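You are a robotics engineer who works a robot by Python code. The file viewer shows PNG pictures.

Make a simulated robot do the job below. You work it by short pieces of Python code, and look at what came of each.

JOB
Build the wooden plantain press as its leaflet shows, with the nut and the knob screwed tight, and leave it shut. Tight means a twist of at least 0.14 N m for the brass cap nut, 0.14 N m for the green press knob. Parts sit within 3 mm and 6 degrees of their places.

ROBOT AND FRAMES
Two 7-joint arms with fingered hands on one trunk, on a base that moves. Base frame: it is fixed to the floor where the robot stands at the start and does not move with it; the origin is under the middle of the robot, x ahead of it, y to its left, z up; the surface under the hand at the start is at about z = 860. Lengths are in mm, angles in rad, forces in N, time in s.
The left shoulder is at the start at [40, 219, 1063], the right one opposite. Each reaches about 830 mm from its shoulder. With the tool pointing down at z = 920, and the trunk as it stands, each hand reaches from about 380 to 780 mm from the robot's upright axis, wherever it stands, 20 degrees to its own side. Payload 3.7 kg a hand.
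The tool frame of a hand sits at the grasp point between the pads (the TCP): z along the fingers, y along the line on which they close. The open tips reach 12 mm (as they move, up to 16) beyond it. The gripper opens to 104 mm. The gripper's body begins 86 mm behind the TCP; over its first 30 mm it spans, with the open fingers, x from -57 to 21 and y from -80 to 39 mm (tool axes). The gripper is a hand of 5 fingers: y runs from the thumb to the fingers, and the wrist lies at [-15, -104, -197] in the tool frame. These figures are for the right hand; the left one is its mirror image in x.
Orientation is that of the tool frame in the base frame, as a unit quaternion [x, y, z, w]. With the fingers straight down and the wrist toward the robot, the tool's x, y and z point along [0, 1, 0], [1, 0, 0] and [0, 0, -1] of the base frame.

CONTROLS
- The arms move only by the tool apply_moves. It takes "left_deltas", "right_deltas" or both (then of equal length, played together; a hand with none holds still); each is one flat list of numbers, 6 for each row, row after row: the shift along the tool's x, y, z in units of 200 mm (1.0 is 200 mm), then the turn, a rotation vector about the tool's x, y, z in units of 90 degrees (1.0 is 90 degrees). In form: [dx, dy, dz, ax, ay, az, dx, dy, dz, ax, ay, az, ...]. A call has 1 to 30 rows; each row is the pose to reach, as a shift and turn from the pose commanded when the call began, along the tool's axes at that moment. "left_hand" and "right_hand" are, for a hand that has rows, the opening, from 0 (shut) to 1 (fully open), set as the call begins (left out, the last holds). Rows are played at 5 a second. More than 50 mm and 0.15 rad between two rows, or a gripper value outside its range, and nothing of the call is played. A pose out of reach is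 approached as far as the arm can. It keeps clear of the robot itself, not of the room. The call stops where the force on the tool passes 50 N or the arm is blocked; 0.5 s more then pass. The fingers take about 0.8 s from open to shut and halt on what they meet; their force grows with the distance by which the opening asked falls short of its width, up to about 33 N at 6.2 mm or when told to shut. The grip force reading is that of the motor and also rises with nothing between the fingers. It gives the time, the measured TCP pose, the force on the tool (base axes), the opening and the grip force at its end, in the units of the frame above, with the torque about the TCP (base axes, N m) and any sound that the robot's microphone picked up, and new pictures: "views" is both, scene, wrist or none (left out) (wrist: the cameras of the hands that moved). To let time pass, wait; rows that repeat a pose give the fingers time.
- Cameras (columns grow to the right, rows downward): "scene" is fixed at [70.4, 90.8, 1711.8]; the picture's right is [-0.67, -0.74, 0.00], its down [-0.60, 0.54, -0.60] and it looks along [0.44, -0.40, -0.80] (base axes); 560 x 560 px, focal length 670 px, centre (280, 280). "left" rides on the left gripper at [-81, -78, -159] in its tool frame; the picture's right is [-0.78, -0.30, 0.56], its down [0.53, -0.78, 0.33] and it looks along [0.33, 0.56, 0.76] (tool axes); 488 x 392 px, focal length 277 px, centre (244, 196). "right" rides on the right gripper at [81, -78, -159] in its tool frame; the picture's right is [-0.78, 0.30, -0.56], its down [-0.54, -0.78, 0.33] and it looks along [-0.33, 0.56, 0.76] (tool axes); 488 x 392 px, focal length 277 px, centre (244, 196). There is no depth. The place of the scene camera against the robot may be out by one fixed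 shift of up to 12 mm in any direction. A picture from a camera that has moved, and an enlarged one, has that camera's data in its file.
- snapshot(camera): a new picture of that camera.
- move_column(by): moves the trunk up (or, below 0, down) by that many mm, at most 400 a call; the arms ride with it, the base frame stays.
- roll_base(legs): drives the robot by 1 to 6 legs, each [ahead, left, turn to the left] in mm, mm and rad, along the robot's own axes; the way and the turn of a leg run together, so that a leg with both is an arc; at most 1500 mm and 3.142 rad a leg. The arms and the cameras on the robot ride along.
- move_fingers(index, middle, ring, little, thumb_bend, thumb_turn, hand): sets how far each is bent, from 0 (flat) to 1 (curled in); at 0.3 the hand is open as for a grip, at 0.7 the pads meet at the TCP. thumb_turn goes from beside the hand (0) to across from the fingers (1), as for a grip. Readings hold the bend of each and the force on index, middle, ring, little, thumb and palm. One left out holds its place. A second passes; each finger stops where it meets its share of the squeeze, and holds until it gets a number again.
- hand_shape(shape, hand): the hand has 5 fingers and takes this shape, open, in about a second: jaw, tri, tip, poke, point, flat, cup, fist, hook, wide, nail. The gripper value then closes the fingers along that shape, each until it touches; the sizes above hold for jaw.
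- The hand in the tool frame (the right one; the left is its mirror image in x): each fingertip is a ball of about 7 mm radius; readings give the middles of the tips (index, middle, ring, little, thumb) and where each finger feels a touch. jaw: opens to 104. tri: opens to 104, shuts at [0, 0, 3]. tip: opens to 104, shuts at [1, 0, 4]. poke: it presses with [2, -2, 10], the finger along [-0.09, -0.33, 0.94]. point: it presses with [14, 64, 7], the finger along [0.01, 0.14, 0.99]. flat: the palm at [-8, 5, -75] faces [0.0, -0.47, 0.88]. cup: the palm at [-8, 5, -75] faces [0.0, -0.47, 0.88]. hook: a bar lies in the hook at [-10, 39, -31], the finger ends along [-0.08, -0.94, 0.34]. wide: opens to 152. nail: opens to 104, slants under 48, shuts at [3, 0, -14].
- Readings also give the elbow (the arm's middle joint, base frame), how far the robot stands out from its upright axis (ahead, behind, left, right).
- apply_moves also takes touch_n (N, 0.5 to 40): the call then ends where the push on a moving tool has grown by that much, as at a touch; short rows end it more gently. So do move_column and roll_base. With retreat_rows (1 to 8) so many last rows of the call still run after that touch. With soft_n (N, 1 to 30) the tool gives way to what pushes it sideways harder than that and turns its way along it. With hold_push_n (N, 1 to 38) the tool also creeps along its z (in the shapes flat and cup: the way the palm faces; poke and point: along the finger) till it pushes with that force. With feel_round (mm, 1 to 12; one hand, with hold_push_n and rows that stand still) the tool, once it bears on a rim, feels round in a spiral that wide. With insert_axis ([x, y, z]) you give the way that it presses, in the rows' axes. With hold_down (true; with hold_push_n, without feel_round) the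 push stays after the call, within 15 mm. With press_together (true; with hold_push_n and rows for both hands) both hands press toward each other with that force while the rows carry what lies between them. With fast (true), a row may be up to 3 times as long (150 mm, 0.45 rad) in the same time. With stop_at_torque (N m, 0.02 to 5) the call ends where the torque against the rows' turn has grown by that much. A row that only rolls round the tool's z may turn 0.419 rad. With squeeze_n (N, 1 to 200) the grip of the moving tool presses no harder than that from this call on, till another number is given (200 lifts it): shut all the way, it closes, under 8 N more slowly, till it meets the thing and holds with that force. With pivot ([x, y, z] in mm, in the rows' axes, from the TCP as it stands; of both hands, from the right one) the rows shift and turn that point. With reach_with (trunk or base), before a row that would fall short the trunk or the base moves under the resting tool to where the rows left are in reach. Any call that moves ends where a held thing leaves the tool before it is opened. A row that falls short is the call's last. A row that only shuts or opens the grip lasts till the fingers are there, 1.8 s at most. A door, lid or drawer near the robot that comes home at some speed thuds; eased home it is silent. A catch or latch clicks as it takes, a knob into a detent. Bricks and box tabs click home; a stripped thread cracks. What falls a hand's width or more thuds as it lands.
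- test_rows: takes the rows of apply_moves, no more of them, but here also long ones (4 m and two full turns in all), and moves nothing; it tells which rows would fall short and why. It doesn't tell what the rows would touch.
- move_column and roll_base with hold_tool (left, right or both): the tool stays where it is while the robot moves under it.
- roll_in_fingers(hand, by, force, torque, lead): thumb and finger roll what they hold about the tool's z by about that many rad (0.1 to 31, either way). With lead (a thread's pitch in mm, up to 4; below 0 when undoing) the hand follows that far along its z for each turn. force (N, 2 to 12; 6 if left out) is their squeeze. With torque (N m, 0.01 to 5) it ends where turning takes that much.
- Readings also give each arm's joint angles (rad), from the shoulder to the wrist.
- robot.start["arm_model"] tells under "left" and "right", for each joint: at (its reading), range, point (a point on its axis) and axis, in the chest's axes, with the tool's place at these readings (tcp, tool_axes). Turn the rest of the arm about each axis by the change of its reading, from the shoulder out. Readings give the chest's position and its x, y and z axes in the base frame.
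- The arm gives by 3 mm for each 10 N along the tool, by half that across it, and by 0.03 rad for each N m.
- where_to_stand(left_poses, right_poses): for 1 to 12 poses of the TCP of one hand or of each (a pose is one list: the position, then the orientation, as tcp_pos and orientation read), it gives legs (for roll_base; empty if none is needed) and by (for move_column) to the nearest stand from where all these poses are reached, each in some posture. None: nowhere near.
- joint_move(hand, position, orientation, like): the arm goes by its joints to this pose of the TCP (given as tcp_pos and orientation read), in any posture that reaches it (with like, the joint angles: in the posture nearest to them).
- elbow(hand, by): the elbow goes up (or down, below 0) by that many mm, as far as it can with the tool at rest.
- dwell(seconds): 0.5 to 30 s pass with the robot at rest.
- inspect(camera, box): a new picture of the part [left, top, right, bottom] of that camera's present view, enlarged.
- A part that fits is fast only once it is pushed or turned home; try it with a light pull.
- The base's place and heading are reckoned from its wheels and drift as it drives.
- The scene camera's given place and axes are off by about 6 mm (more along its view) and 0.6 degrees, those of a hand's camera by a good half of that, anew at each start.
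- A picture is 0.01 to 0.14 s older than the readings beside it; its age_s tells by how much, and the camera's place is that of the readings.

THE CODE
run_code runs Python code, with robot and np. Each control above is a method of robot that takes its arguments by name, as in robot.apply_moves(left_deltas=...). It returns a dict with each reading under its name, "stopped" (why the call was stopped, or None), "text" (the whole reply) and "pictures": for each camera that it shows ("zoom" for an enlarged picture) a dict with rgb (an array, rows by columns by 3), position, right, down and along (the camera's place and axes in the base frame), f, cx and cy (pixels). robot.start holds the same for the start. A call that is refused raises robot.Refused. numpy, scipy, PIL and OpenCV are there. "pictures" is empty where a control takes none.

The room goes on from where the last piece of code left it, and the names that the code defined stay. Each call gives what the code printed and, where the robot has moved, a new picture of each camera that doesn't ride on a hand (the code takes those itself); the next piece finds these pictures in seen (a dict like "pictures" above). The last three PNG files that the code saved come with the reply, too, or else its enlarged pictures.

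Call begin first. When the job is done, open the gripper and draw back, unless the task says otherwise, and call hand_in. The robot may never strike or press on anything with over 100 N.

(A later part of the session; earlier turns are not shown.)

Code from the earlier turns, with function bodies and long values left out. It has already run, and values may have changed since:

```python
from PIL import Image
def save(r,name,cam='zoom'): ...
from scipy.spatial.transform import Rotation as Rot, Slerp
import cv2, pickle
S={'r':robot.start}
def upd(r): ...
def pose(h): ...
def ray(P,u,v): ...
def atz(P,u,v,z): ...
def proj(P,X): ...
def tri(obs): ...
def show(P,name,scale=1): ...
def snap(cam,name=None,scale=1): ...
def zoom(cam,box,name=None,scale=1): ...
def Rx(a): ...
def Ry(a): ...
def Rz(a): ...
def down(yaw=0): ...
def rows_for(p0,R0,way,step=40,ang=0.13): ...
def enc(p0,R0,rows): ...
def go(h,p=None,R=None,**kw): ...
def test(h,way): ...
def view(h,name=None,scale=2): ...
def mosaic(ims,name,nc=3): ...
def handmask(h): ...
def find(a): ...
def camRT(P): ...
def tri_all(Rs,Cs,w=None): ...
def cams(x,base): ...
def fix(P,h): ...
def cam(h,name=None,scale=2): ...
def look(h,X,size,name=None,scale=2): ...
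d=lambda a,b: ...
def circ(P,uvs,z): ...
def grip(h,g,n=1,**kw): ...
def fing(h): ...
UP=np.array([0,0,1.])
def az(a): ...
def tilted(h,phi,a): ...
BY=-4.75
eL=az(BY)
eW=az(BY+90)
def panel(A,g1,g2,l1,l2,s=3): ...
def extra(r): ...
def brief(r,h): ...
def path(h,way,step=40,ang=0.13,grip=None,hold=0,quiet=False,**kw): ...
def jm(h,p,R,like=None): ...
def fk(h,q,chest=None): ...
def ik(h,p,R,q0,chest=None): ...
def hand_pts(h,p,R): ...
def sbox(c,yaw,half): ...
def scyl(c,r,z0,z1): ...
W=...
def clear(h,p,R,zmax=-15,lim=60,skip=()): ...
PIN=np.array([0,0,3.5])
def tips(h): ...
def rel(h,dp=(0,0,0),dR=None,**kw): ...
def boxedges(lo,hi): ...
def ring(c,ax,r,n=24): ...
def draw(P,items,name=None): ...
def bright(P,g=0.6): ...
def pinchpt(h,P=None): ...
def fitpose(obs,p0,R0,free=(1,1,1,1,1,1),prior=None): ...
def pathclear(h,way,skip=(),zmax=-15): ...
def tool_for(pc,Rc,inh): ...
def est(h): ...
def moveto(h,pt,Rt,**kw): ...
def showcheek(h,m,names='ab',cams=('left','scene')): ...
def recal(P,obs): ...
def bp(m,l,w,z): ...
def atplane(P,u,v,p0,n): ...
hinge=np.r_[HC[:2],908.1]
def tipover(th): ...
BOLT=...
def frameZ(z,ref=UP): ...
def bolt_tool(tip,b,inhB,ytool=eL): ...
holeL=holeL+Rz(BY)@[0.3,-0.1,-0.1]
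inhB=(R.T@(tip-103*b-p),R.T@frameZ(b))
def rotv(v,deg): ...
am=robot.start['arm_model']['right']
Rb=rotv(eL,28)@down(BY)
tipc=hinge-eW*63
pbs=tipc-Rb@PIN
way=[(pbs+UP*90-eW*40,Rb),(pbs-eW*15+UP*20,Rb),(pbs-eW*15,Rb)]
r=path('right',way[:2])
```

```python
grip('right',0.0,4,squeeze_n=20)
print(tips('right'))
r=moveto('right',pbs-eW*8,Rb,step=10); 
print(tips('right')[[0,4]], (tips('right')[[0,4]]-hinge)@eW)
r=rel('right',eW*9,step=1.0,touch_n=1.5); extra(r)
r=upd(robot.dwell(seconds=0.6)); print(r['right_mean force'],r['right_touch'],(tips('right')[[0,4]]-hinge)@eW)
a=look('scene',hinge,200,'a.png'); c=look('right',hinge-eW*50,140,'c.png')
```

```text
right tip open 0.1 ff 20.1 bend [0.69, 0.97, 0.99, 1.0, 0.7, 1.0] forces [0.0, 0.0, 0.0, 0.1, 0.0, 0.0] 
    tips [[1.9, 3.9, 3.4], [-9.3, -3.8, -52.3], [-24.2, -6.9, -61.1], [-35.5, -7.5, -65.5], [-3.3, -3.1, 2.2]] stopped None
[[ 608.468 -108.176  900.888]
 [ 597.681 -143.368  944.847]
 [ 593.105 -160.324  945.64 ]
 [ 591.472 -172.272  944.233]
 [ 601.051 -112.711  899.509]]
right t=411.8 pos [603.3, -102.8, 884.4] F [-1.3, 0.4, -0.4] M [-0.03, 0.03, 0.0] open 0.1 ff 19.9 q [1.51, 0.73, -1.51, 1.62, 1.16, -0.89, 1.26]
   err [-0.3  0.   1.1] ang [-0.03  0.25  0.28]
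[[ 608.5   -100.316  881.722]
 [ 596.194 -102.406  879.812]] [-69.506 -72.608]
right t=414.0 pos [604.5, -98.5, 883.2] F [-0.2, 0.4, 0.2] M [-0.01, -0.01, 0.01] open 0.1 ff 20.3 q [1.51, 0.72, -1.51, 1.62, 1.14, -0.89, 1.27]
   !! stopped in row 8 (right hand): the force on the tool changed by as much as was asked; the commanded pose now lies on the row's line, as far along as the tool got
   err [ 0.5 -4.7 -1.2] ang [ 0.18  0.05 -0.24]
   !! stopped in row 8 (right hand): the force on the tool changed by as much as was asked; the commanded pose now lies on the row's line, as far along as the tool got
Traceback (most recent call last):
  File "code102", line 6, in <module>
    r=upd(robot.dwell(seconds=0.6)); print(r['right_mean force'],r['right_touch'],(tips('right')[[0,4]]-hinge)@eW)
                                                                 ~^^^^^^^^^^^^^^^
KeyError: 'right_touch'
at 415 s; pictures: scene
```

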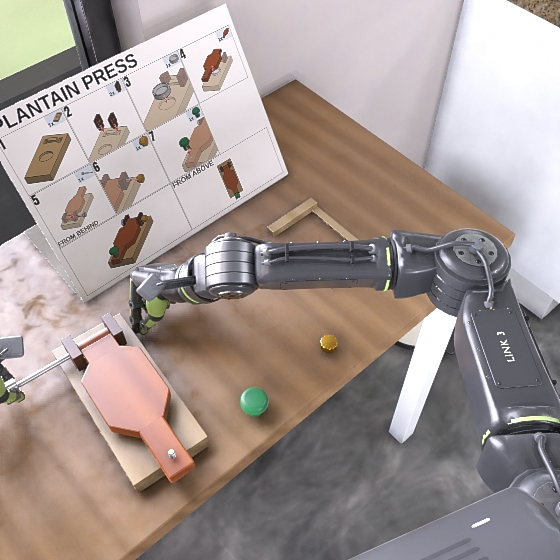

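```python
print(r['text'][:1500]); print((tips('right')[[0,4]]-hinge)@eW)
a=look('scene',hinge-eW*30,150,'a.png'); c=look('right',hinge-eW*55-UP*20,100,'c.png')
```

```text
time: 414.7
left_tcp_pos: [623.4, 88.2, 911.4]
left_orientation: [0.73, 0.665, -0.117, 0.101]
left_contact_force: [0.4, 0.1, -1.0]
left_mean force: [0.26, 0.84, -0.91]
left_moment: [0.02, 0.0, -0.01]
left_opening: 13.4
left_finger_force: 23.6
left_shape: tip
left_bend: [0.64, 1.0, 1.0, 1.0, 0.63, 1.0]
left_finger forces: [23.9, 0.0, 0.0, 0.0, 24.0, 0.1]
left_fingertips: [[-0.7, 14.3, 3.6], [9.1, -3.0, -58.5], [24.5, -4.1, -66.6], [37.2, -6.2, -71.5], [-1.5, -16.5, 4.0]]
left_touch: [[0.2, 10.7, 4.1], -, -, -, [-1.6, -12.3, 2.2]]
left_joint angles: [1.634, 0.583, -1.552, 1.426, 1.335, -0.981, 0.932]
left_elbow: [315.9, 375.1, 1078.4]
right_tcp_pos: [604.5, -98.0, 883.5]
right_orientation: [0.713, 0.658, 0.177, -0.165]
right_contact_force: [-0.4, -0.1, 0.8]
right_mean force: [0.17, -0.12, -0.37]
right_moment: [-0.01, 0.04, -0.01]
right_opening: 0.1
right_finger_force: 20.4
right_shape: tip
right_bend: [0.71, 0.98, 1.0, 1.0, 0.7, 1.0]
right_finger forces: [0.0, 0.0, 0.0, 0.0, 0.1, 0.0]
right_fingertips: [[2.7, 1.1, 2.5], [-8.9, -2.8, -53.8], [-24.9, -5.4, -62.7], [-37.8, -7.5, -68.0], [-6.3, -3.6, 1.8]]
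right_joint angles: [1.51, 0.716, -1.508, 1.618, 1.145, -0.89, 1.274]
right_elbow: [292.1, -410.9, 1044.6]
trunk travel left (down, up): [-298.0, 173.0]
robot x, y, heading: [-1.5, 0.6, -0.001]
stands out: [670.0, 398.0, 444.0, 480.0]
chest position: [2.4, -0.1, 1059.8]
chest axes: [[1.0, 0.0001, -0.0027], [-0.0001, 1.0, 0.0001], [0.0027, -0.0001, 1.0]]
[-63.968 -72.258]
at 416 s; pictures: a.png, c.png
```

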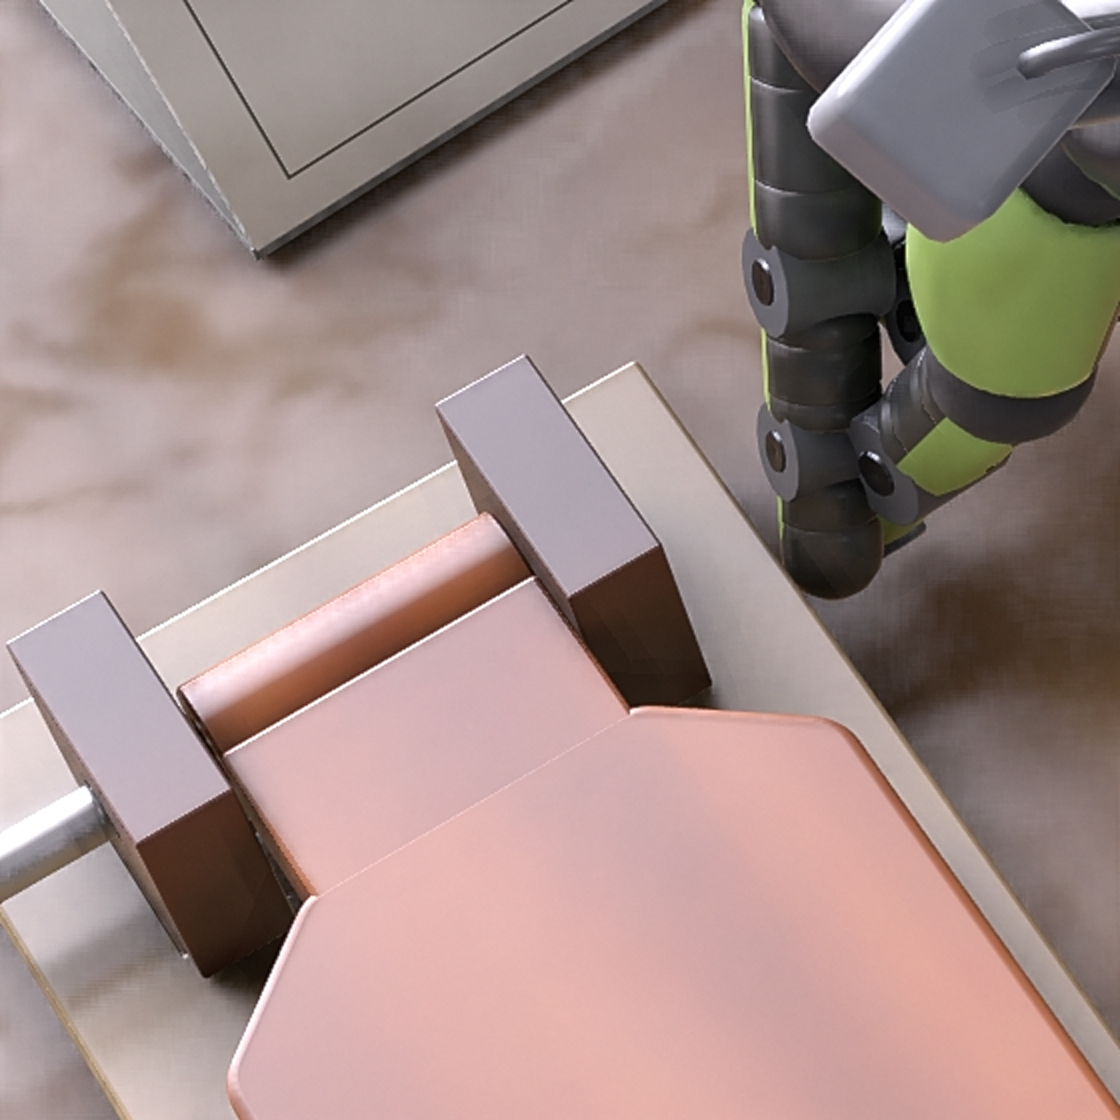

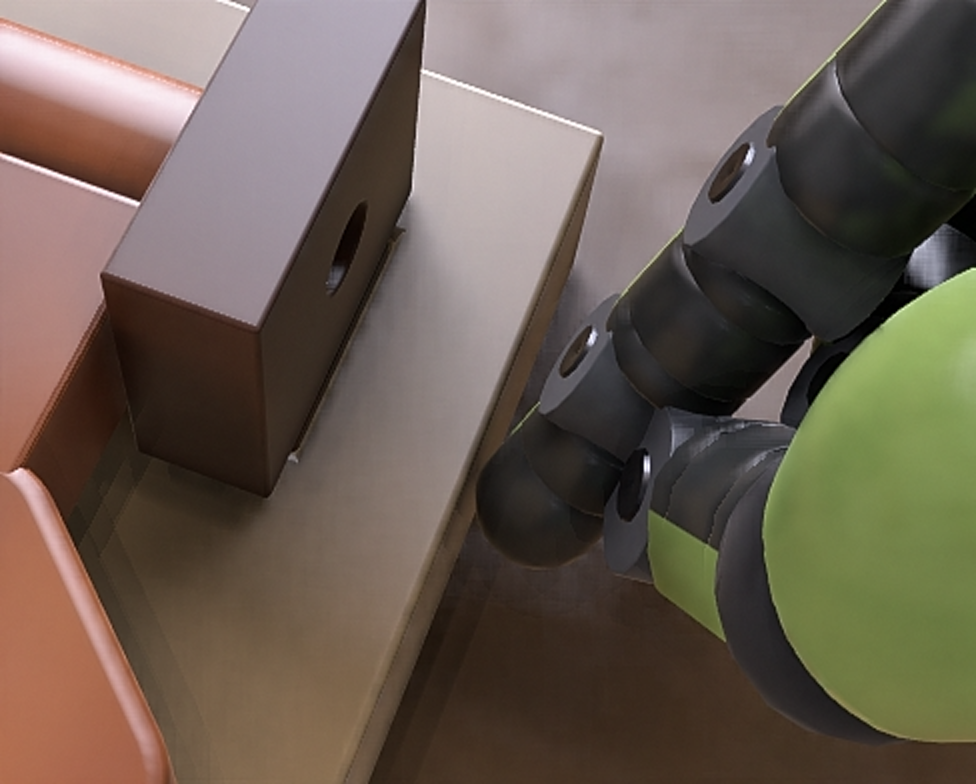

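```python
r=rel('right',-eW*2,step=2)
grip('right',0.12,3)
print((tips('right')[[0,4]]-hinge)@eW)
for i in range(4):
    d=-((tips('right')[[0,4]]-hinge)@eW).max()-62.0
    print('gap',d)
    r=rel('right',eW*min(max(d,0.7),3),step=1,hold=3,quiet=True)
    print(r.get('right_mean force'),r.get('right_touch'),r['right_finger forces'],r.get('left_contact_force'))
    if r.get('right_touch') or max(r['right_finger forces'])>0.4: break
print((tips('right')[[0,4]]-hinge)@eW)
c=look('right',hinge-eW*55-UP*20,100,'c.png');b=look('left',holeL,45,'b.png')
```

```text
right t=416.6 pos [604.0, -100.3, 883.2] F [0.2, -0.1, -0.6] M [-0.01, -0.03, -0.04] open 0.1 ff 19.6 q [1.51, 0.72, -1.51, 1.62, 1.15, -0.89, 1.27]
   err [-0.3 -0.3 -0.3] ang [0. 0. 0.]
  right tip open 11.3 ff 0.0 bend [0.64, 0.93, 0.95, 0.97, 0.66, 1.0] forces [0.1, 0.1, 0.0, 0.0, 0.0, 0.0] 
    tips [[0.8, 12.6, 4.2], [-9.3, -4.4, -47.4], [-25.4, -6.5, -55.2], [-36.4, -8.2, -62.2], [0.0, -14.1, 3.2]] stopped None
[-67.109 -68.436]
gap 5.108579291852266
right t=419.8 pos [604.4, -98.3, 884.2] F [0.7, 0.5, 0.4] M [0.03, 0.0, 0.02] open 11.3 ff 0.1 q [1.51, 0.71, -1.51, 1.62, 1.14, -0.89, 1.28]
[0.05, -0.04, 0.25] None [0.1, 0.0, 0.0, 0.0, 0.0, 0.0] [0.8, -0.1, -0.4]
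gap 3.090605824603088
right t=421.3 pos [605.7, -96.6, 884.0] F [-0.8, -3.1, -1.4] M [-0.07, 0.02, -0.04] open 11.6 ff 0.1 q [1.51, 0.71, -1.51, 1.61, 1.14, -0.9, 1.28]
[-0.79, -3.03, -1.12] [[4.0, 14.9, 12.3], None, None, None, None] [3.0, 0.0, 0.0, 0.0, 0.0, 0.1] [0.1, 2.9, 0.0]
[-63.351 -64.567]
at 421 s; pictures: scene, c.png, b.png
```

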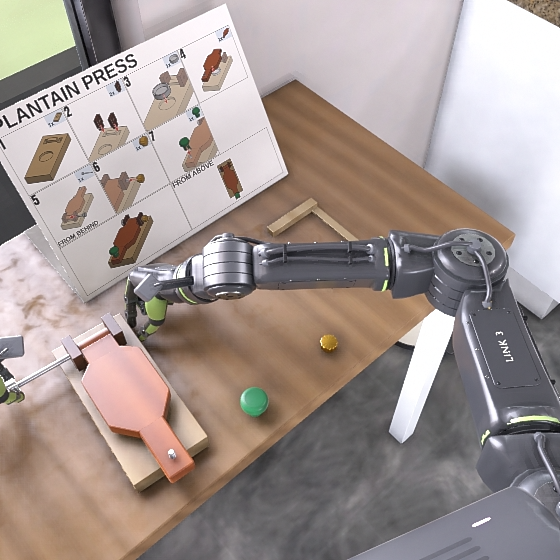

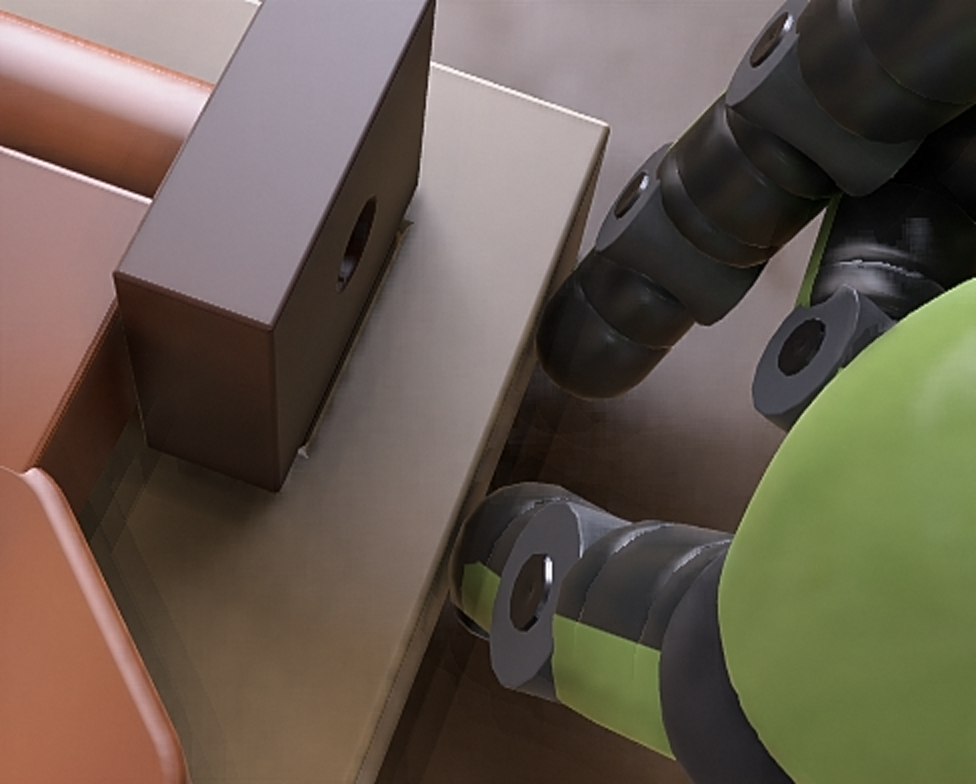

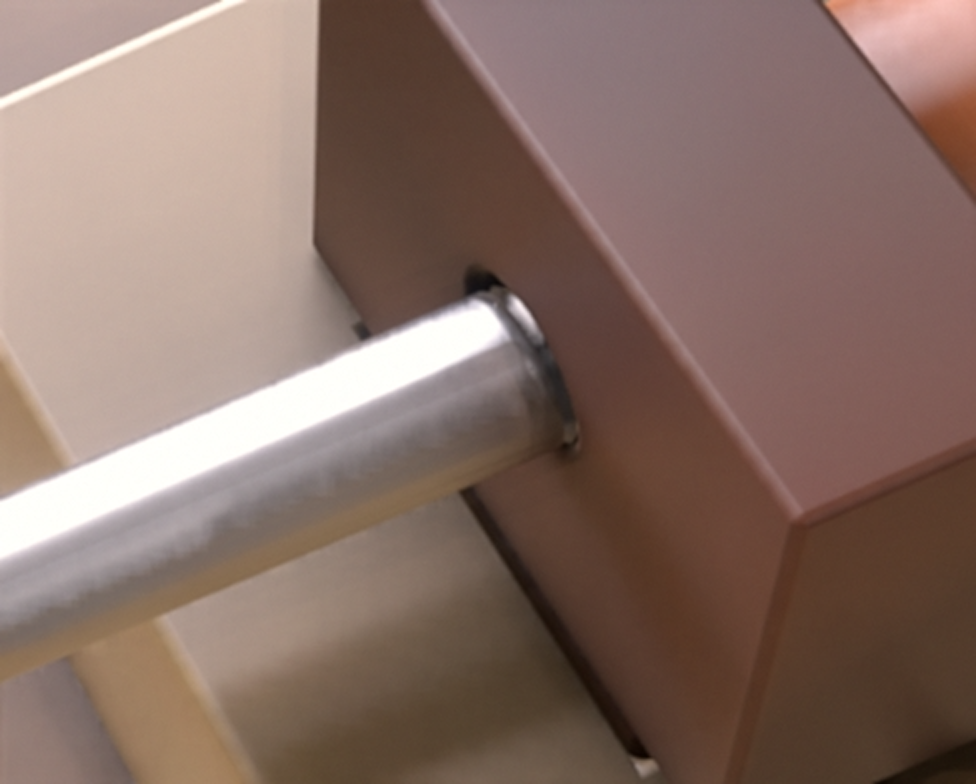

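```python
print(inhB)
B=np.array(BOLT); print(B.shape,B.reshape(-1,3).min(0),B.reshape(-1,3).max(0), np.unique(np.round(B.reshape(-1,3)[:,2],1)))
a=look('scene',holeL+eW*35,130,'a.png')
for s in (-14,0,10,70,75,80,85,90,95):
    print(s,np.round(proj(a,holeL+eW*s)))
im=a['rgb'].copy()
for s in range(-20,101,10):
    u,v=proj(a,holeL+eW*s); cv2.circle(im,(int(u),int(v)),3,(255,0,0),-1); cv2.putText(im,str(s),(int(u),int(v)+50),0,0.7,(255,0,0),2)
Image.fromarray(im).save('a.png')
```

```text
(array([ 8.176, -1.422,  1.091]), array([[ 0.02 , -0.296, -0.955],
       [ 1.   ,  0.004,  0.019],
       [-0.002, -0.955,  0.296]]))
(61, 2, 3) [-11.798 -11.798   0.   ] [ 11.798  11.798 103.6  ] [  0.   14.2  91.  103.6]
-14 [920. 336.]
0 [812. 398.]
10 [734. 443.]
70 [253. 721.]
75 [212. 745.]
80 [171. 769.]
85 [129. 793.]
90 [ 88. 817.]
95 [ 46. 841.]
at 421 s; pictures: a.png
```

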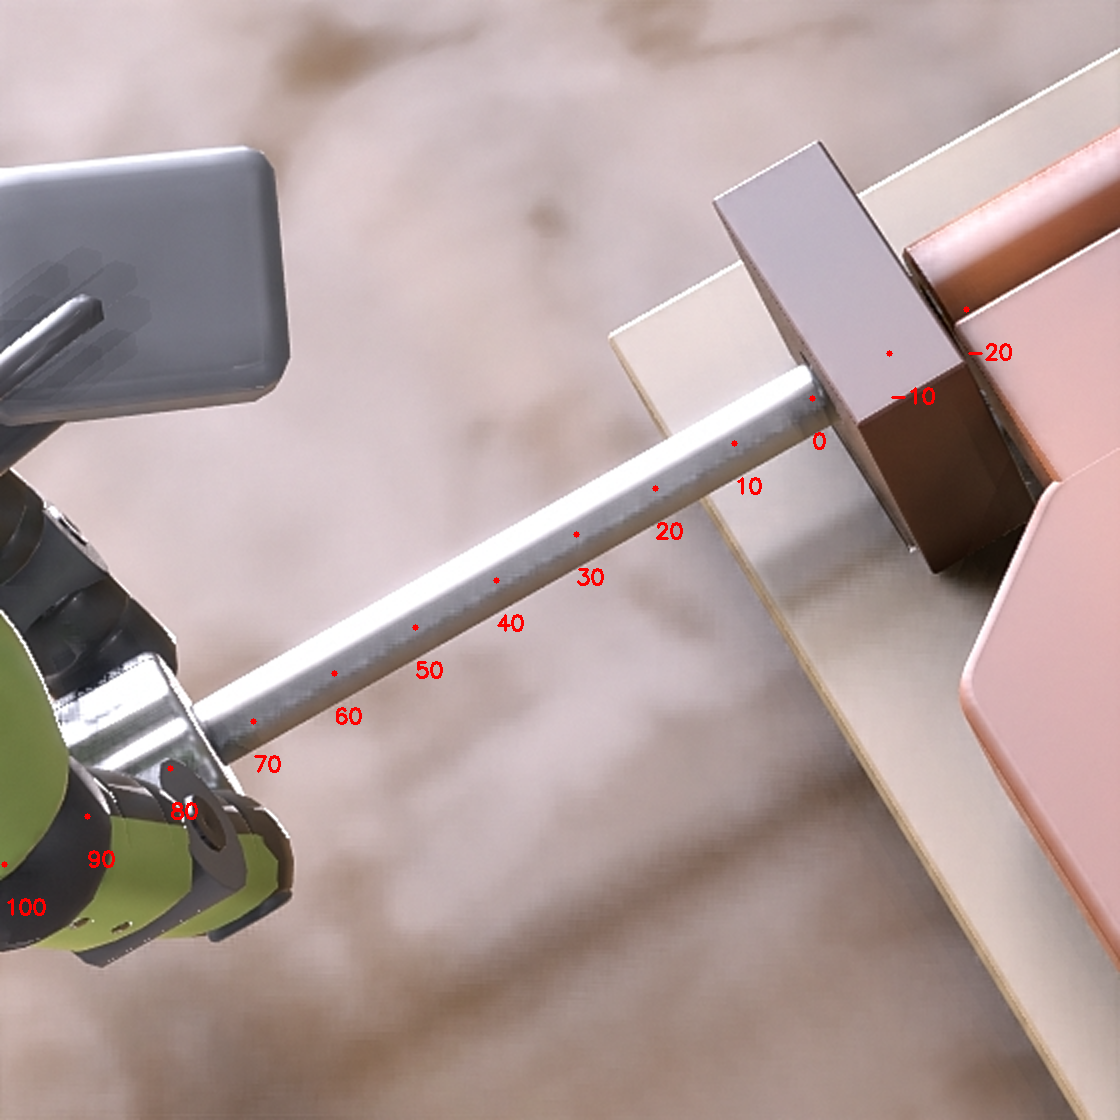

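```python
def crop(P,X,half,scale,name,gamma=0.6):
    u,v=proj(P,X); u=int(u);v=int(v)
    im=P['rgb'][max(v-half,0):v+half,max(u-half,0):u+half]
    im=cv2.resize(im,None,fx=scale,fy=scale,interpolation=cv2.INTER_CUBIC)
    im=(255*(im/255.)**gamma).astype(np.uint8); Image.fromarray(im).save(name)
acc=[look('scene',holeL-eW*10,110) for i in range(4)]
a=dict(acc[0]); a['rgb']=np.mean([x['rgb'] for x in acc],0).astype(np.uint8)
crop(a,holeL-eW*10,170,3,'a.png')
c=look('right',hinge,110,'c.png')
```

```text
at 421 s; pictures: a.png, c.png
```

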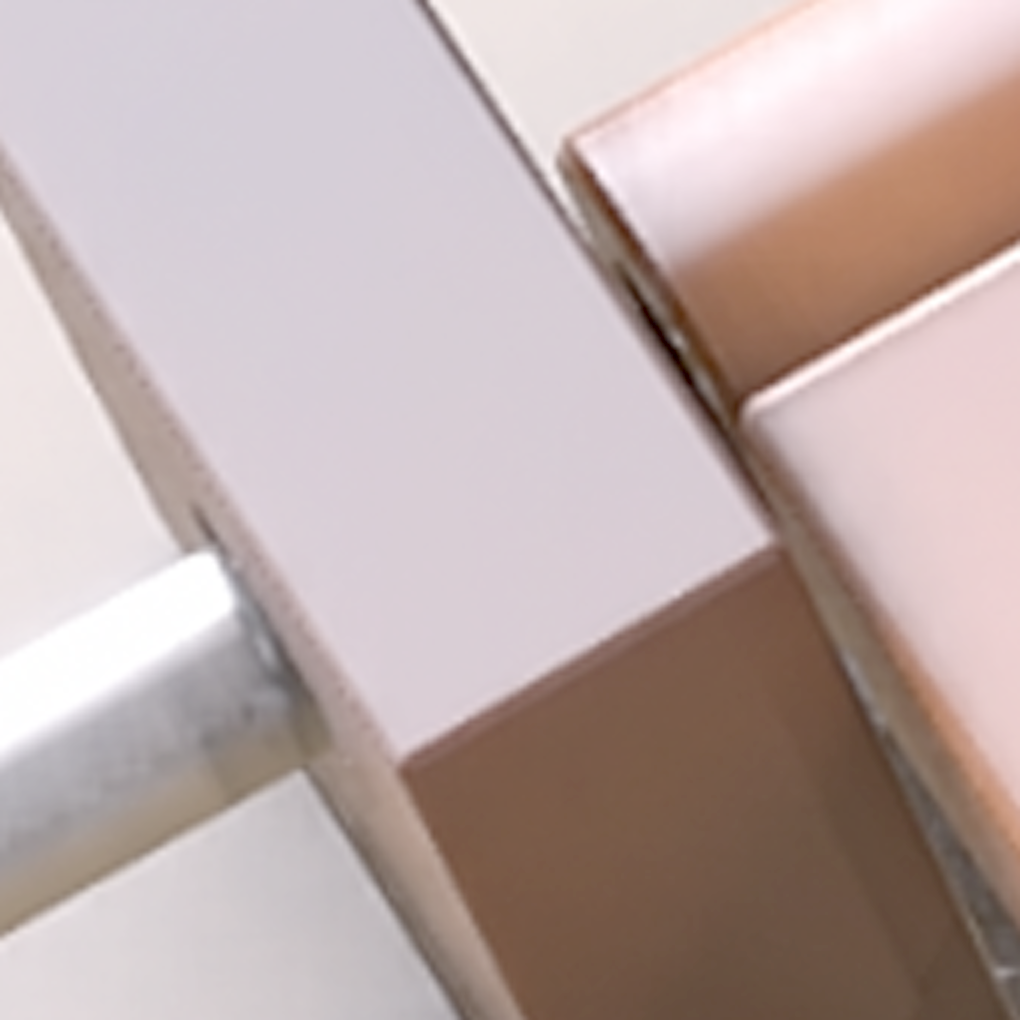

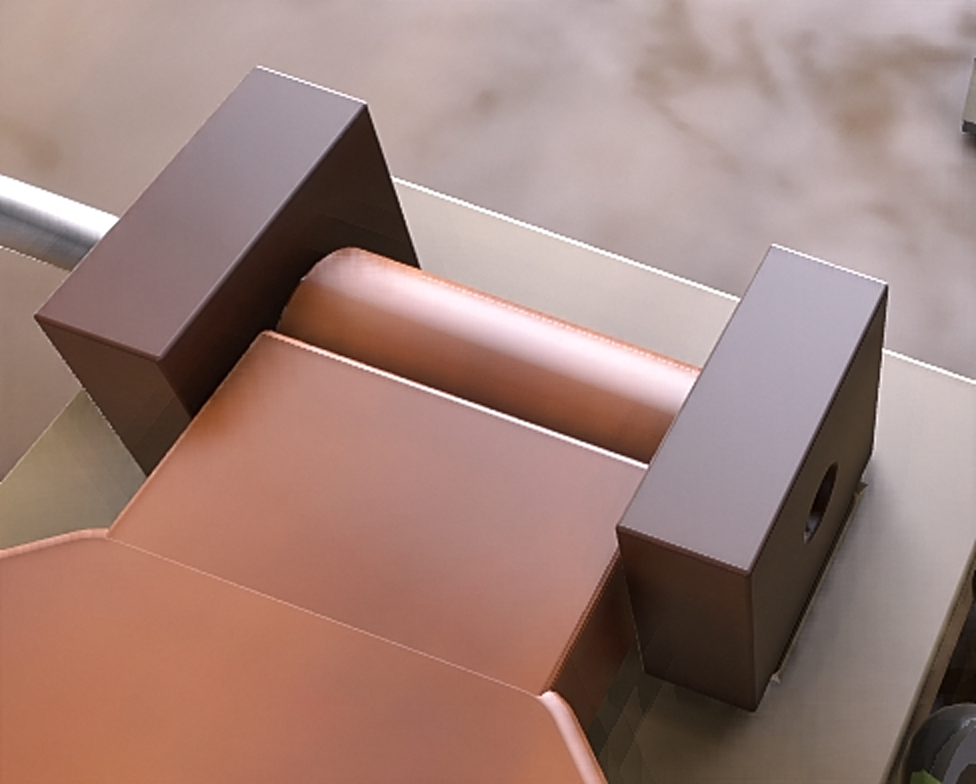

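```python
def st(tag=''):
    r=S['r']; p,R=pose('left'); c=p+R@PIN-holeL
    print(tag,'pinch l,w,z',np.round([c@eL,c@eW,c[2]],1),'FL',r.get('left_mean force'),'M',r['left_moment'],'FR',r.get('right_mean force'),'open',r['left_opening'])
def mv(l=0,w=0,z=0,hold=3,step=1,**kw):
    p0,R0=pose('left'); d=eL*l+eW*w+UP*z
    rows=rows_for(p0,R0,[(p0+d,R0)],step,0.1); rows+=[rows[-1]]*hold
    r=upd(robot.apply_moves(left_deltas=enc(p0,R0,rows),**kw)); extra(r); st('mv %s'%((l,w,z),)); return r
upd(robot.dwell(seconds=0.6)); st()
mv(0.3,0,0.8)
mv(0.3,0,0.6)
b=look('left',holeL,45,'b.png')
```

```text
pinch l,w,z [ 3.2 80.3  0.1] FL [0.33, 1.14, -0.33] M [0.04, -0.01, 0.04] FR [-0.82, -3.0, -1.19] open 13.4
mv (0.3, 0, 0.8) pinch l,w,z [ 3.  80.3  0.2] FL [0.62, 1.61, -0.12] M [0.05, 0.0, 0.02] FR [-1.09, -3.12, -0.53] open 13.4
mv (0.3, 0, 0.6) pinch l,w,z [ 3.3 79.6  0.8] FL [0.42, 2.14, -0.69] M [0.03, -0.01, 0.03] FR [-1.64, -3.78, 0.28] open 12.9
at 424 s; pictures: scene, b.png
```

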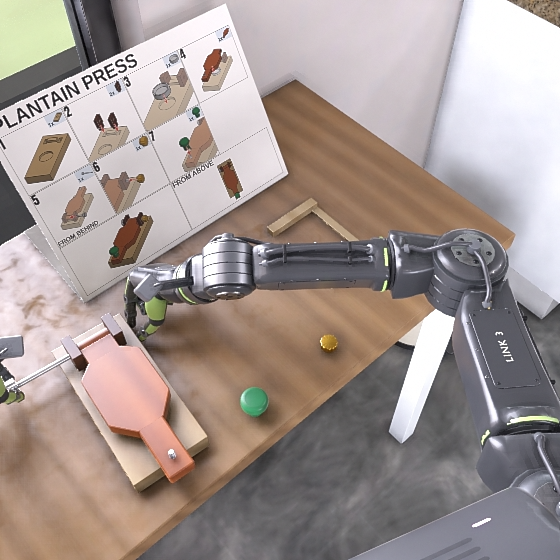

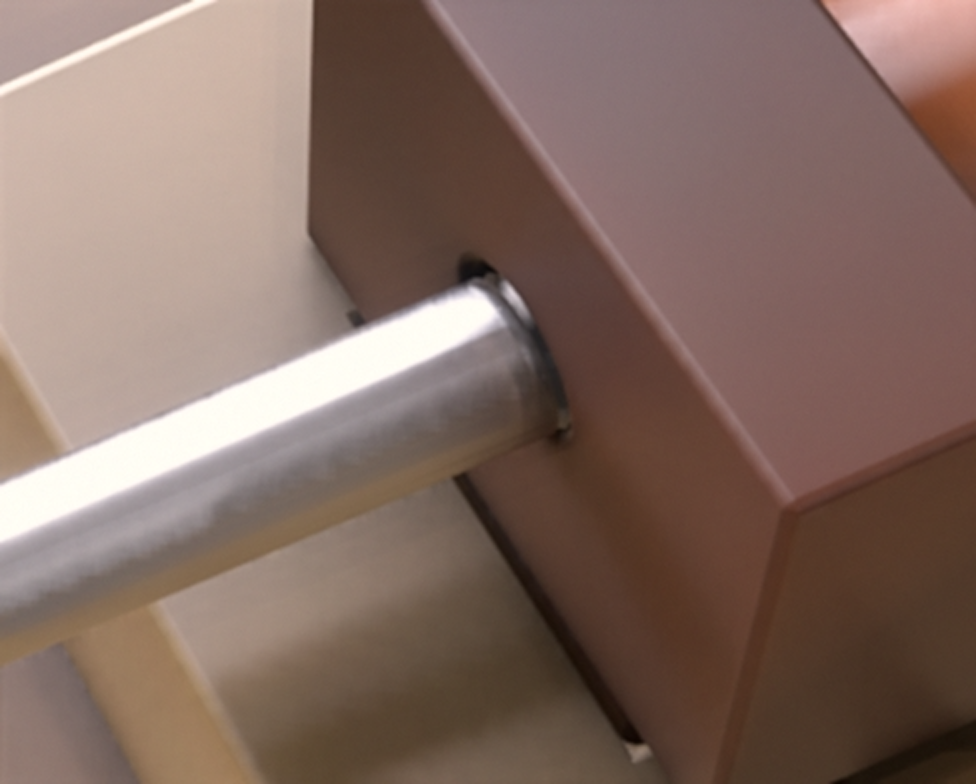

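```python
for i in range(3):
    r=mv(0,-0.8,0)
    if r['left_mean force'][1]>7: break
b=look('left',holeL,45,'b.png')
acc=[look('scene',holeL-eW*10,110) for i in range(2)]
a=dict(acc[0]); a['rgb']=np.mean([x['rgb'] for x in acc],0).astype(np.uint8)
crop(a,holeL-eW*10,170,3,'a.png')
```

```text
mv (0, -0.8, 0) pinch l,w,z [ 3.6 80.4  2.4] FL [0.15, 2.76, -0.32] M [0.01, 0.0, 0.02] FR [-0.92, -3.77, -0.25] open 12.9
mv (0, -0.8, 0) pinch l,w,z [ 3.8 80.4  2.3] FL [0.82, 3.97, -0.28] M [0.03, 0.0, 0.0] FR [-1.25, -4.29, -0.07] open 12.9
mv (0, -0.8, 0) pinch l,w,z [ 3.9 80.3  2.2] FL [0.55, 4.14, -0.31] M [0.05, -0.02, -0.02] FR [-1.18, -4.13, -0.06] open 12.9
at 427 s; pictures: scene, b.png, a.png
```

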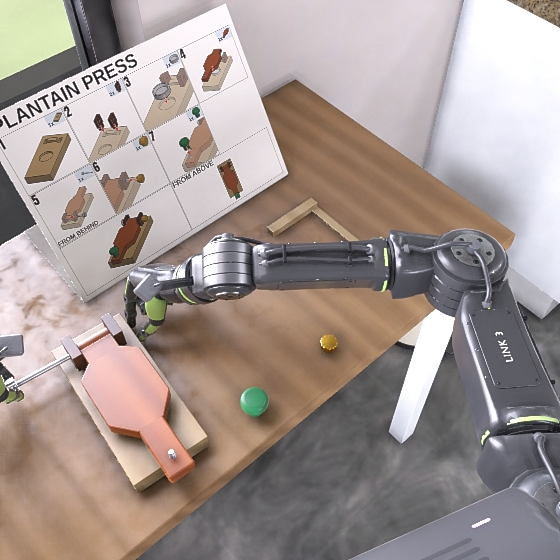

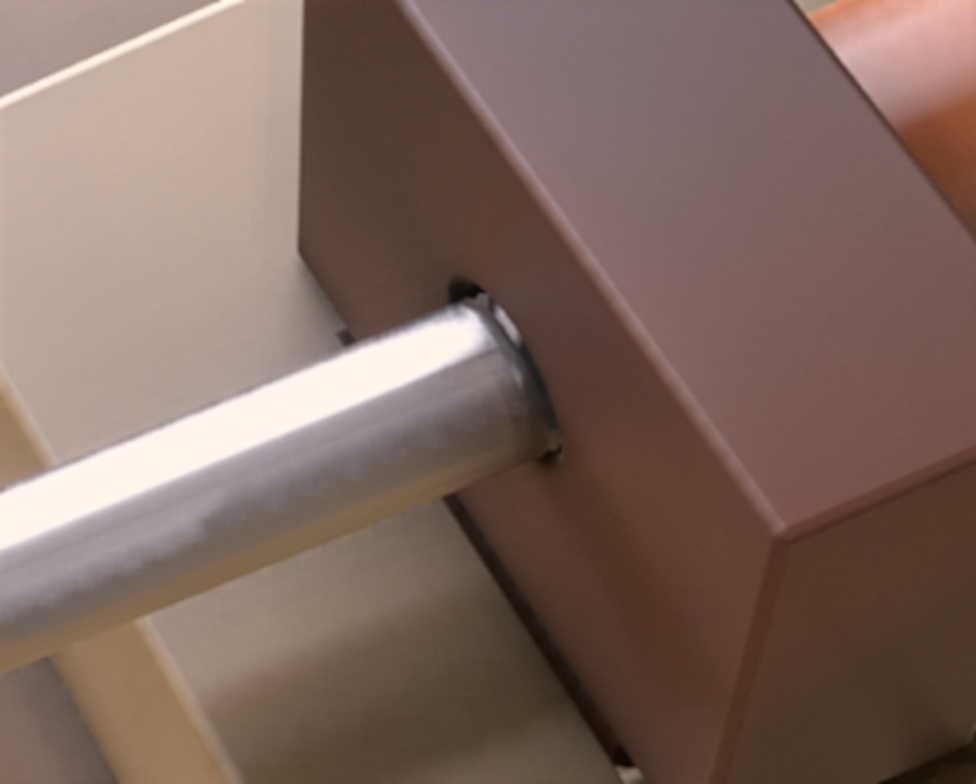

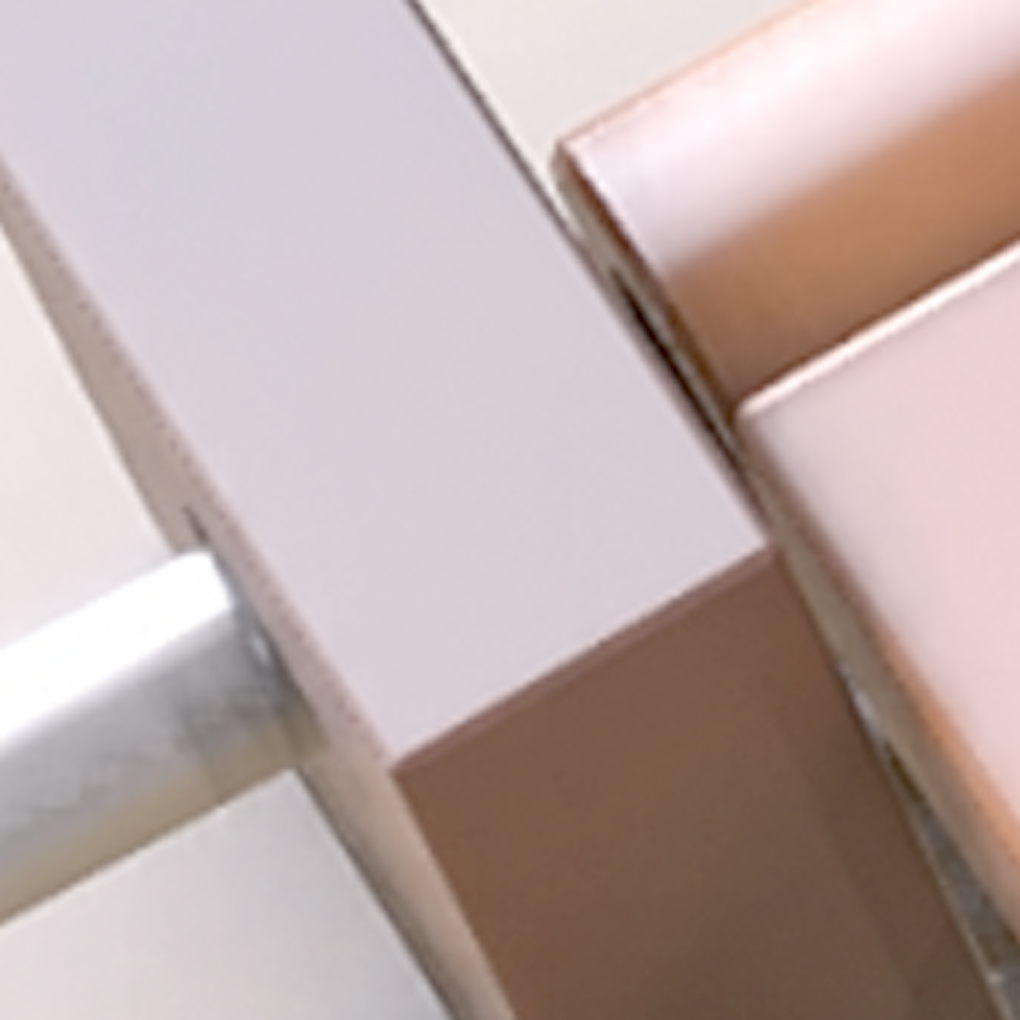

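```python
for i in range(5):
    r=mv(0,0,0.8)
    if r['left_mean force'][1]<1.5: break
b=look('left',holeL,45,'b.png')
a=look('scene',holeL+eW*35,130,'a.png')
```

```text
mv (0, 0, 0.8) pinch l,w,z [ 2.5 77.9  2.1] FL [-0.12, 0.41, -0.56] M [0.02, -0.03, 0.01] FR [-0.76, -1.96, 0.19] open 12.9
at 428 s; pictures: scene, b.png, a.png
```

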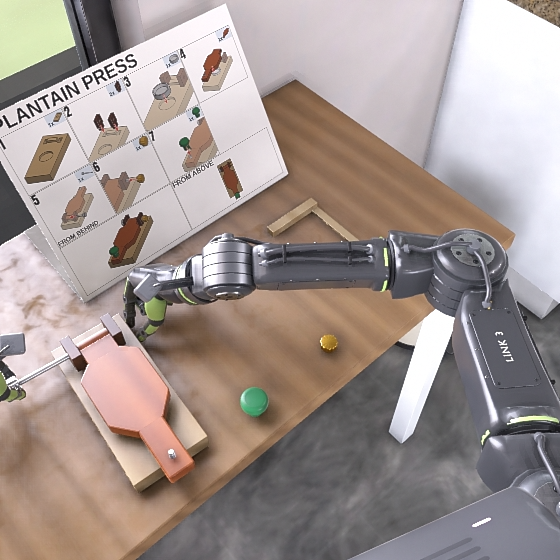

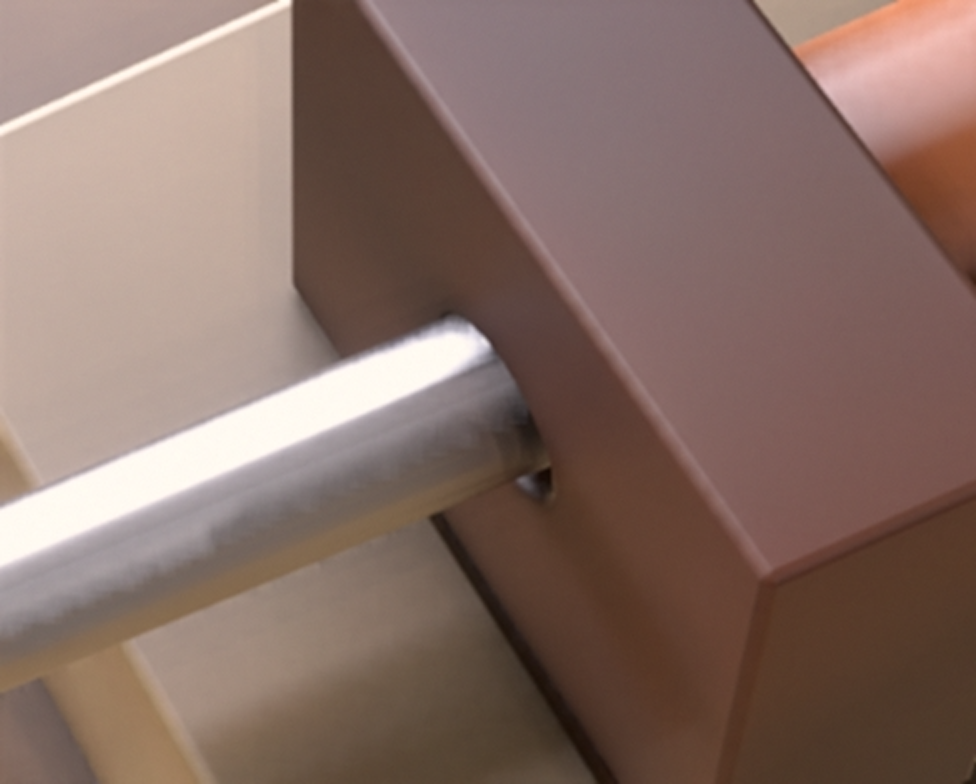

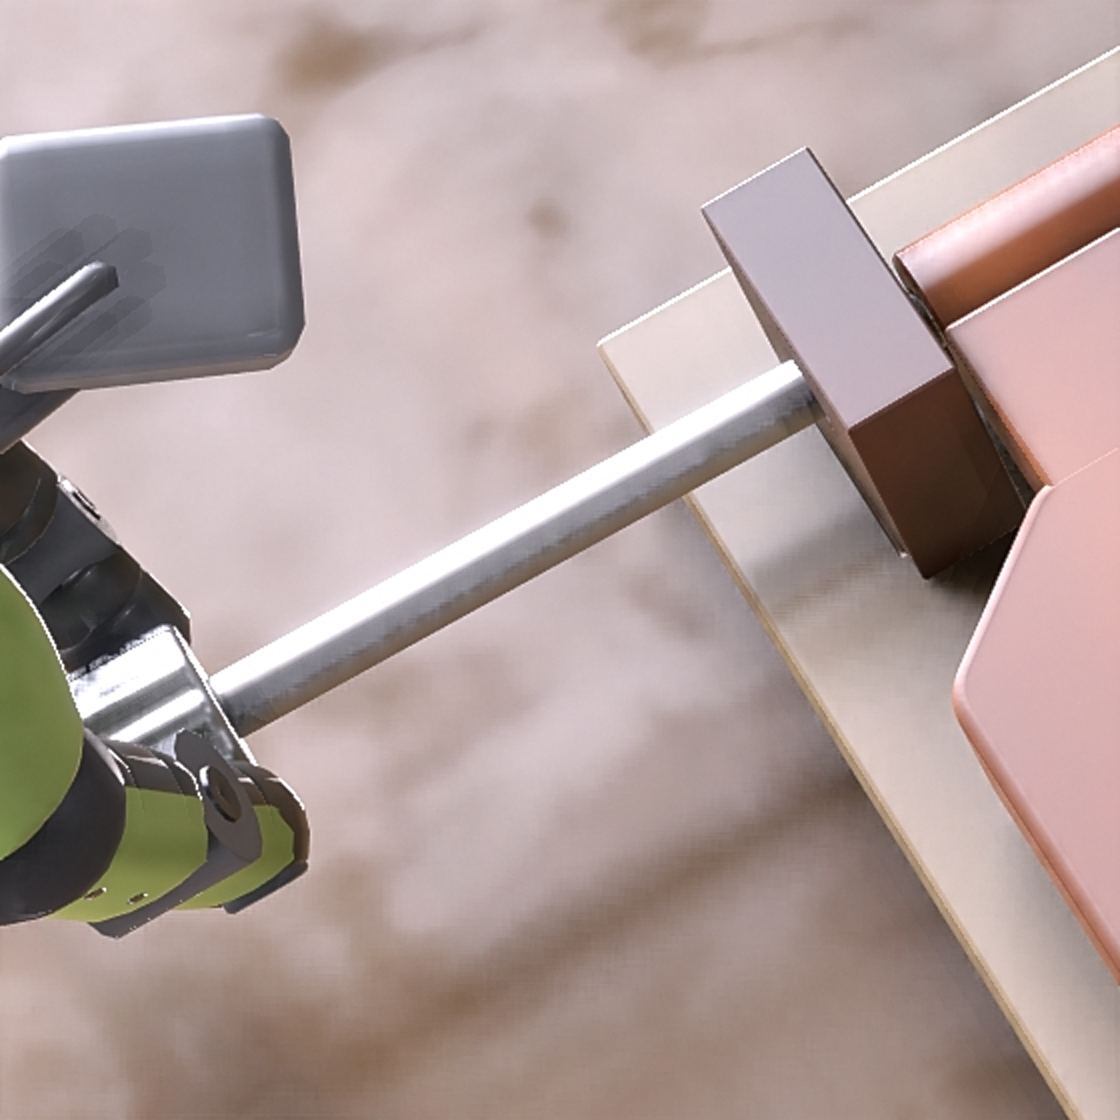

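```python
mv(-0.5,-1.0,-1.2)
for i in range(6):
    r=mv(0,-2.5,0,hold=2,step=1.25)
    if np.linalg.norm(r['left_mean force'])>4: break
a=look('scene',holeL+eW*10,150,'a.png')
```

```text
mv (-0.5, -1.0, -1.2) pinch l,w,z [ 2.8 77.3  0.2] FL [-0.2, -0.06, -0.57] M [-0.01, 0.01, -0.01] FR [0.57, -1.78, 0.31] open 12.9
mv (0, -2.5, 0) pinch l,w,z [ 2.8 73.5  1.4] FL [-0.26, 0.2, -0.62] M [0.03, 0.03, 0.01] FR [0.5, -1.64, 0.59] open 12.9
mv (0, -2.5, 0) pinch l,w,z [ 3.2 71.1  2.5] FL [-0.47, 0.5, -0.32] M [0.02, -0.01, -0.01] FR [0.15, -1.43, -0.45] open 12.9
mv (0, -2.5, 0) pinch l,w,z [ 1.6 68.4  0.7] FL [-0.29, -0.03, -0.53] M [0.0, 0.03, 0.01] FR [-0.21, -2.01, 0.33] open 12.9
mv (0, -2.5, 0) pinch l,w,z [ 2.6 65.6  1.7] FL [0.2, 0.21, -0.67] M [-0.01, -0.04, -0.01] FR [-0.39, -1.5, 0.02] open 12.9
mv (0, -2.5, 0) pinch l,w,z [ 2.7 63.6  3.1] FL [-0.23, 0.09, -0.54] M [0.03, 0.04, -0.01] FR [-0.66, -1.23, 0.22] open 12.9
mv (0, -2.5, 0) pinch l,w,z [ 2.6 61.7  1.1] FL [-0.1, 0.34, -0.67] M [-0.02, 0.03, -0.03] FR [0.13, -1.36, -0.33] open 12.9
at 435 s; pictures: scene, a.png
```

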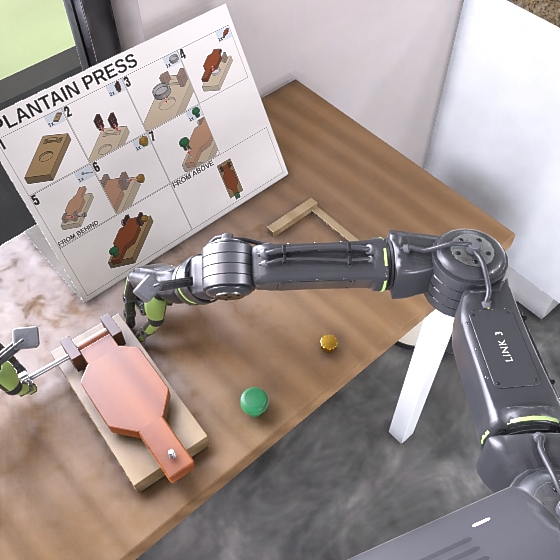

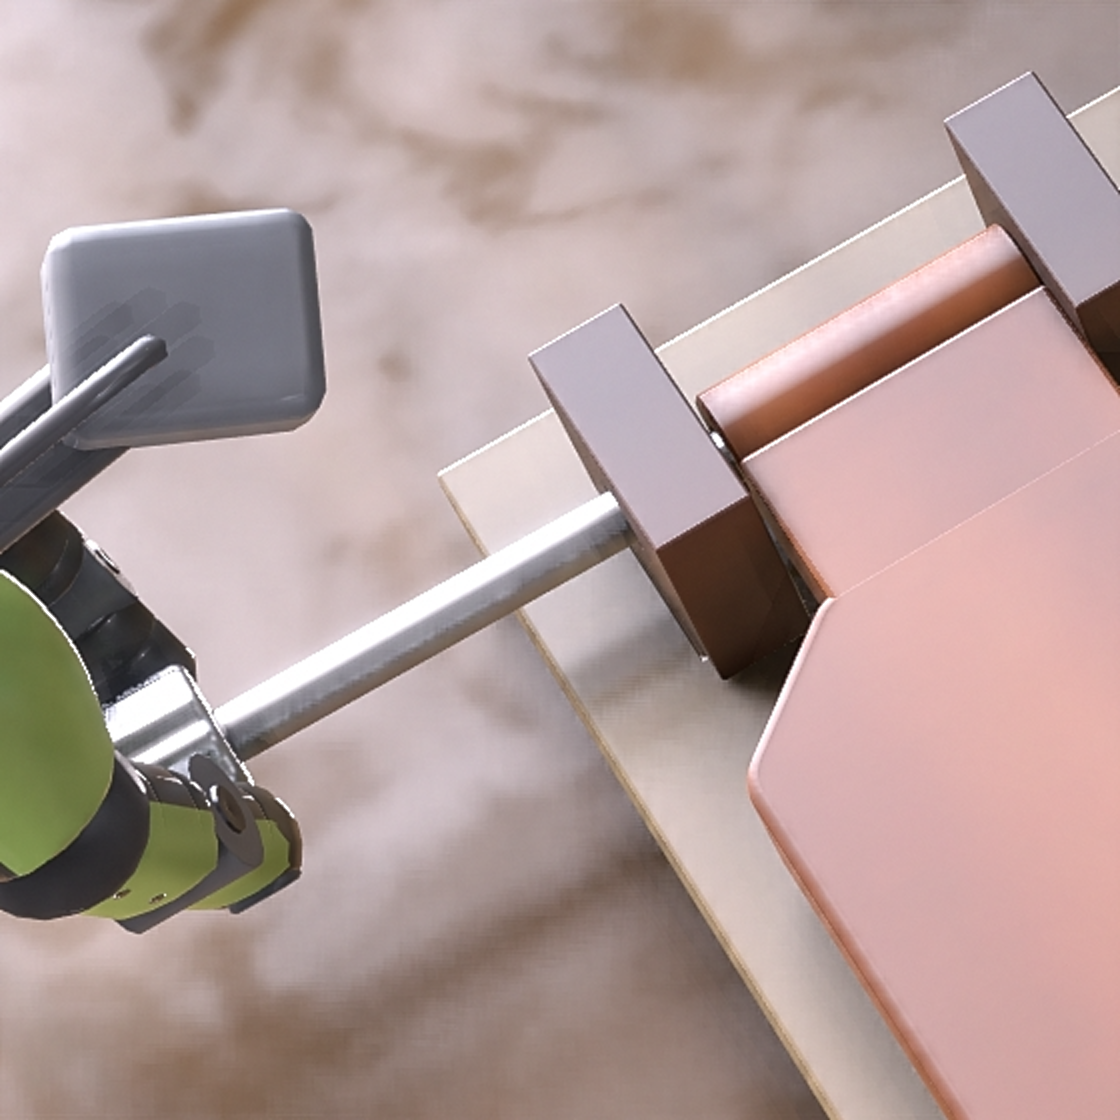

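```python
mv(-0.4,-2.5,-0.6)
for i in range(14):
    r=mv(0,-3.0,0,hold=2,step=1.5)
    p,R=pose('left'); c=p+R@PIN-holeL
    if np.linalg.norm(r['left_mean force'])>3.5 or c@eW<27: break
a=look('scene',hinge+eW*15,150,'a.png'); c=look('right',hinge-eW*30,90,'c.png')
```

```text
mv (-0.4, -2.5, -0.6) pinch l,w,z [ 1.3 58.2  1.5] FL [-0.44, 0.03, -0.7] M [0.0, -0.02, 0.02] FR [-0.1, -1.4, 0.06] open 12.9
mv (0, -3.0, 0) pinch l,w,z [ 2.1 56.3 -0. ] FL [0.24, -0.12, 0.0] M [0.03, -0.02, -0.03] FR [-0.35, -1.53, -0.03] open 12.9
mv (0, -3.0, 0) pinch l,w,z [ 1.  53.2 -0.4] FL [0.18, -0.35, -0.53] M [0.02, -0.01, 0.0] FR [0.27, -1.66, -0.38] open 12.9
mv (0, -3.0, 0) pinch l,w,z [ 1.6 50.4  1.8] FL [0.26, -0.18, -0.34] M [-0.01, -0.02, -0.02] FR [-0.19, -1.24, 0.09] open 12.9
mv (0, -3.0, 0) pinch l,w,z [ 2.  45.7  0.6] FL [0.21, -0.16, -0.57] M [0.04, -0.01, 0.03] FR [-0.86, -1.92, 0.21] open 13.2
mv (0, -3.0, 0) pinch l,w,z [ 0.5 43.5  1.4] FL [-0.2, -0.14, -0.8] M [0.0, 0.0, -0.02] FR [0.0, -0.84, 0.11] open 13.1
mv (0, -3.0, 0) pinch l,w,z [ 1.5 39.9  0.4] FL [0.12, 0.07, -0.5] M [-0.03, -0.01, 0.01] FR [-0.41, -1.49, -0.06] open 13.1
mv (0, -3.0, 0) pinch l,w,z [ 2.3 37.6  0.4] FL [0.32, 0.23, -0.1] M [0.01, 0.03, 0.0] FR [-0.04, -0.91, -0.03] open 13.1
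mv (0, -3.0, 0) pinch l,w,z [ 1.6 34.5  0.4] FL [0.04, 0.23, -0.45] M [0.03, 0.0, 0.01] FR [-0.41, -0.88, 0.24] open 13.1
mv (0, -3.0, 0) pinch l,w,z [ 2.1 31.7  1.1] FL [0.08, 0.16, 0.0] M [0.05, 0.02, 0.03] FR [-0.45, -0.61, 0.08] open 13.1
mv (0, -3.0, 0) pinch l,w,z [ 1.5 27.7  0.9] FL [-0.08, -0.07, -0.53] M [0.05, -0.05, -0.01] FR [-0.55, -0.93, -0.14] open 13.1
mv (0, -3.0, 0) pinch l,w,z [ 3.  24.9  1. ] FL [-0.06, -0.1, -0.58] M [-0.01, -0.01, -0.04] FR [-0.3, -0.62, 0.12] open 13.2
at 447 s; pictures: scene, a.png, c.png
```

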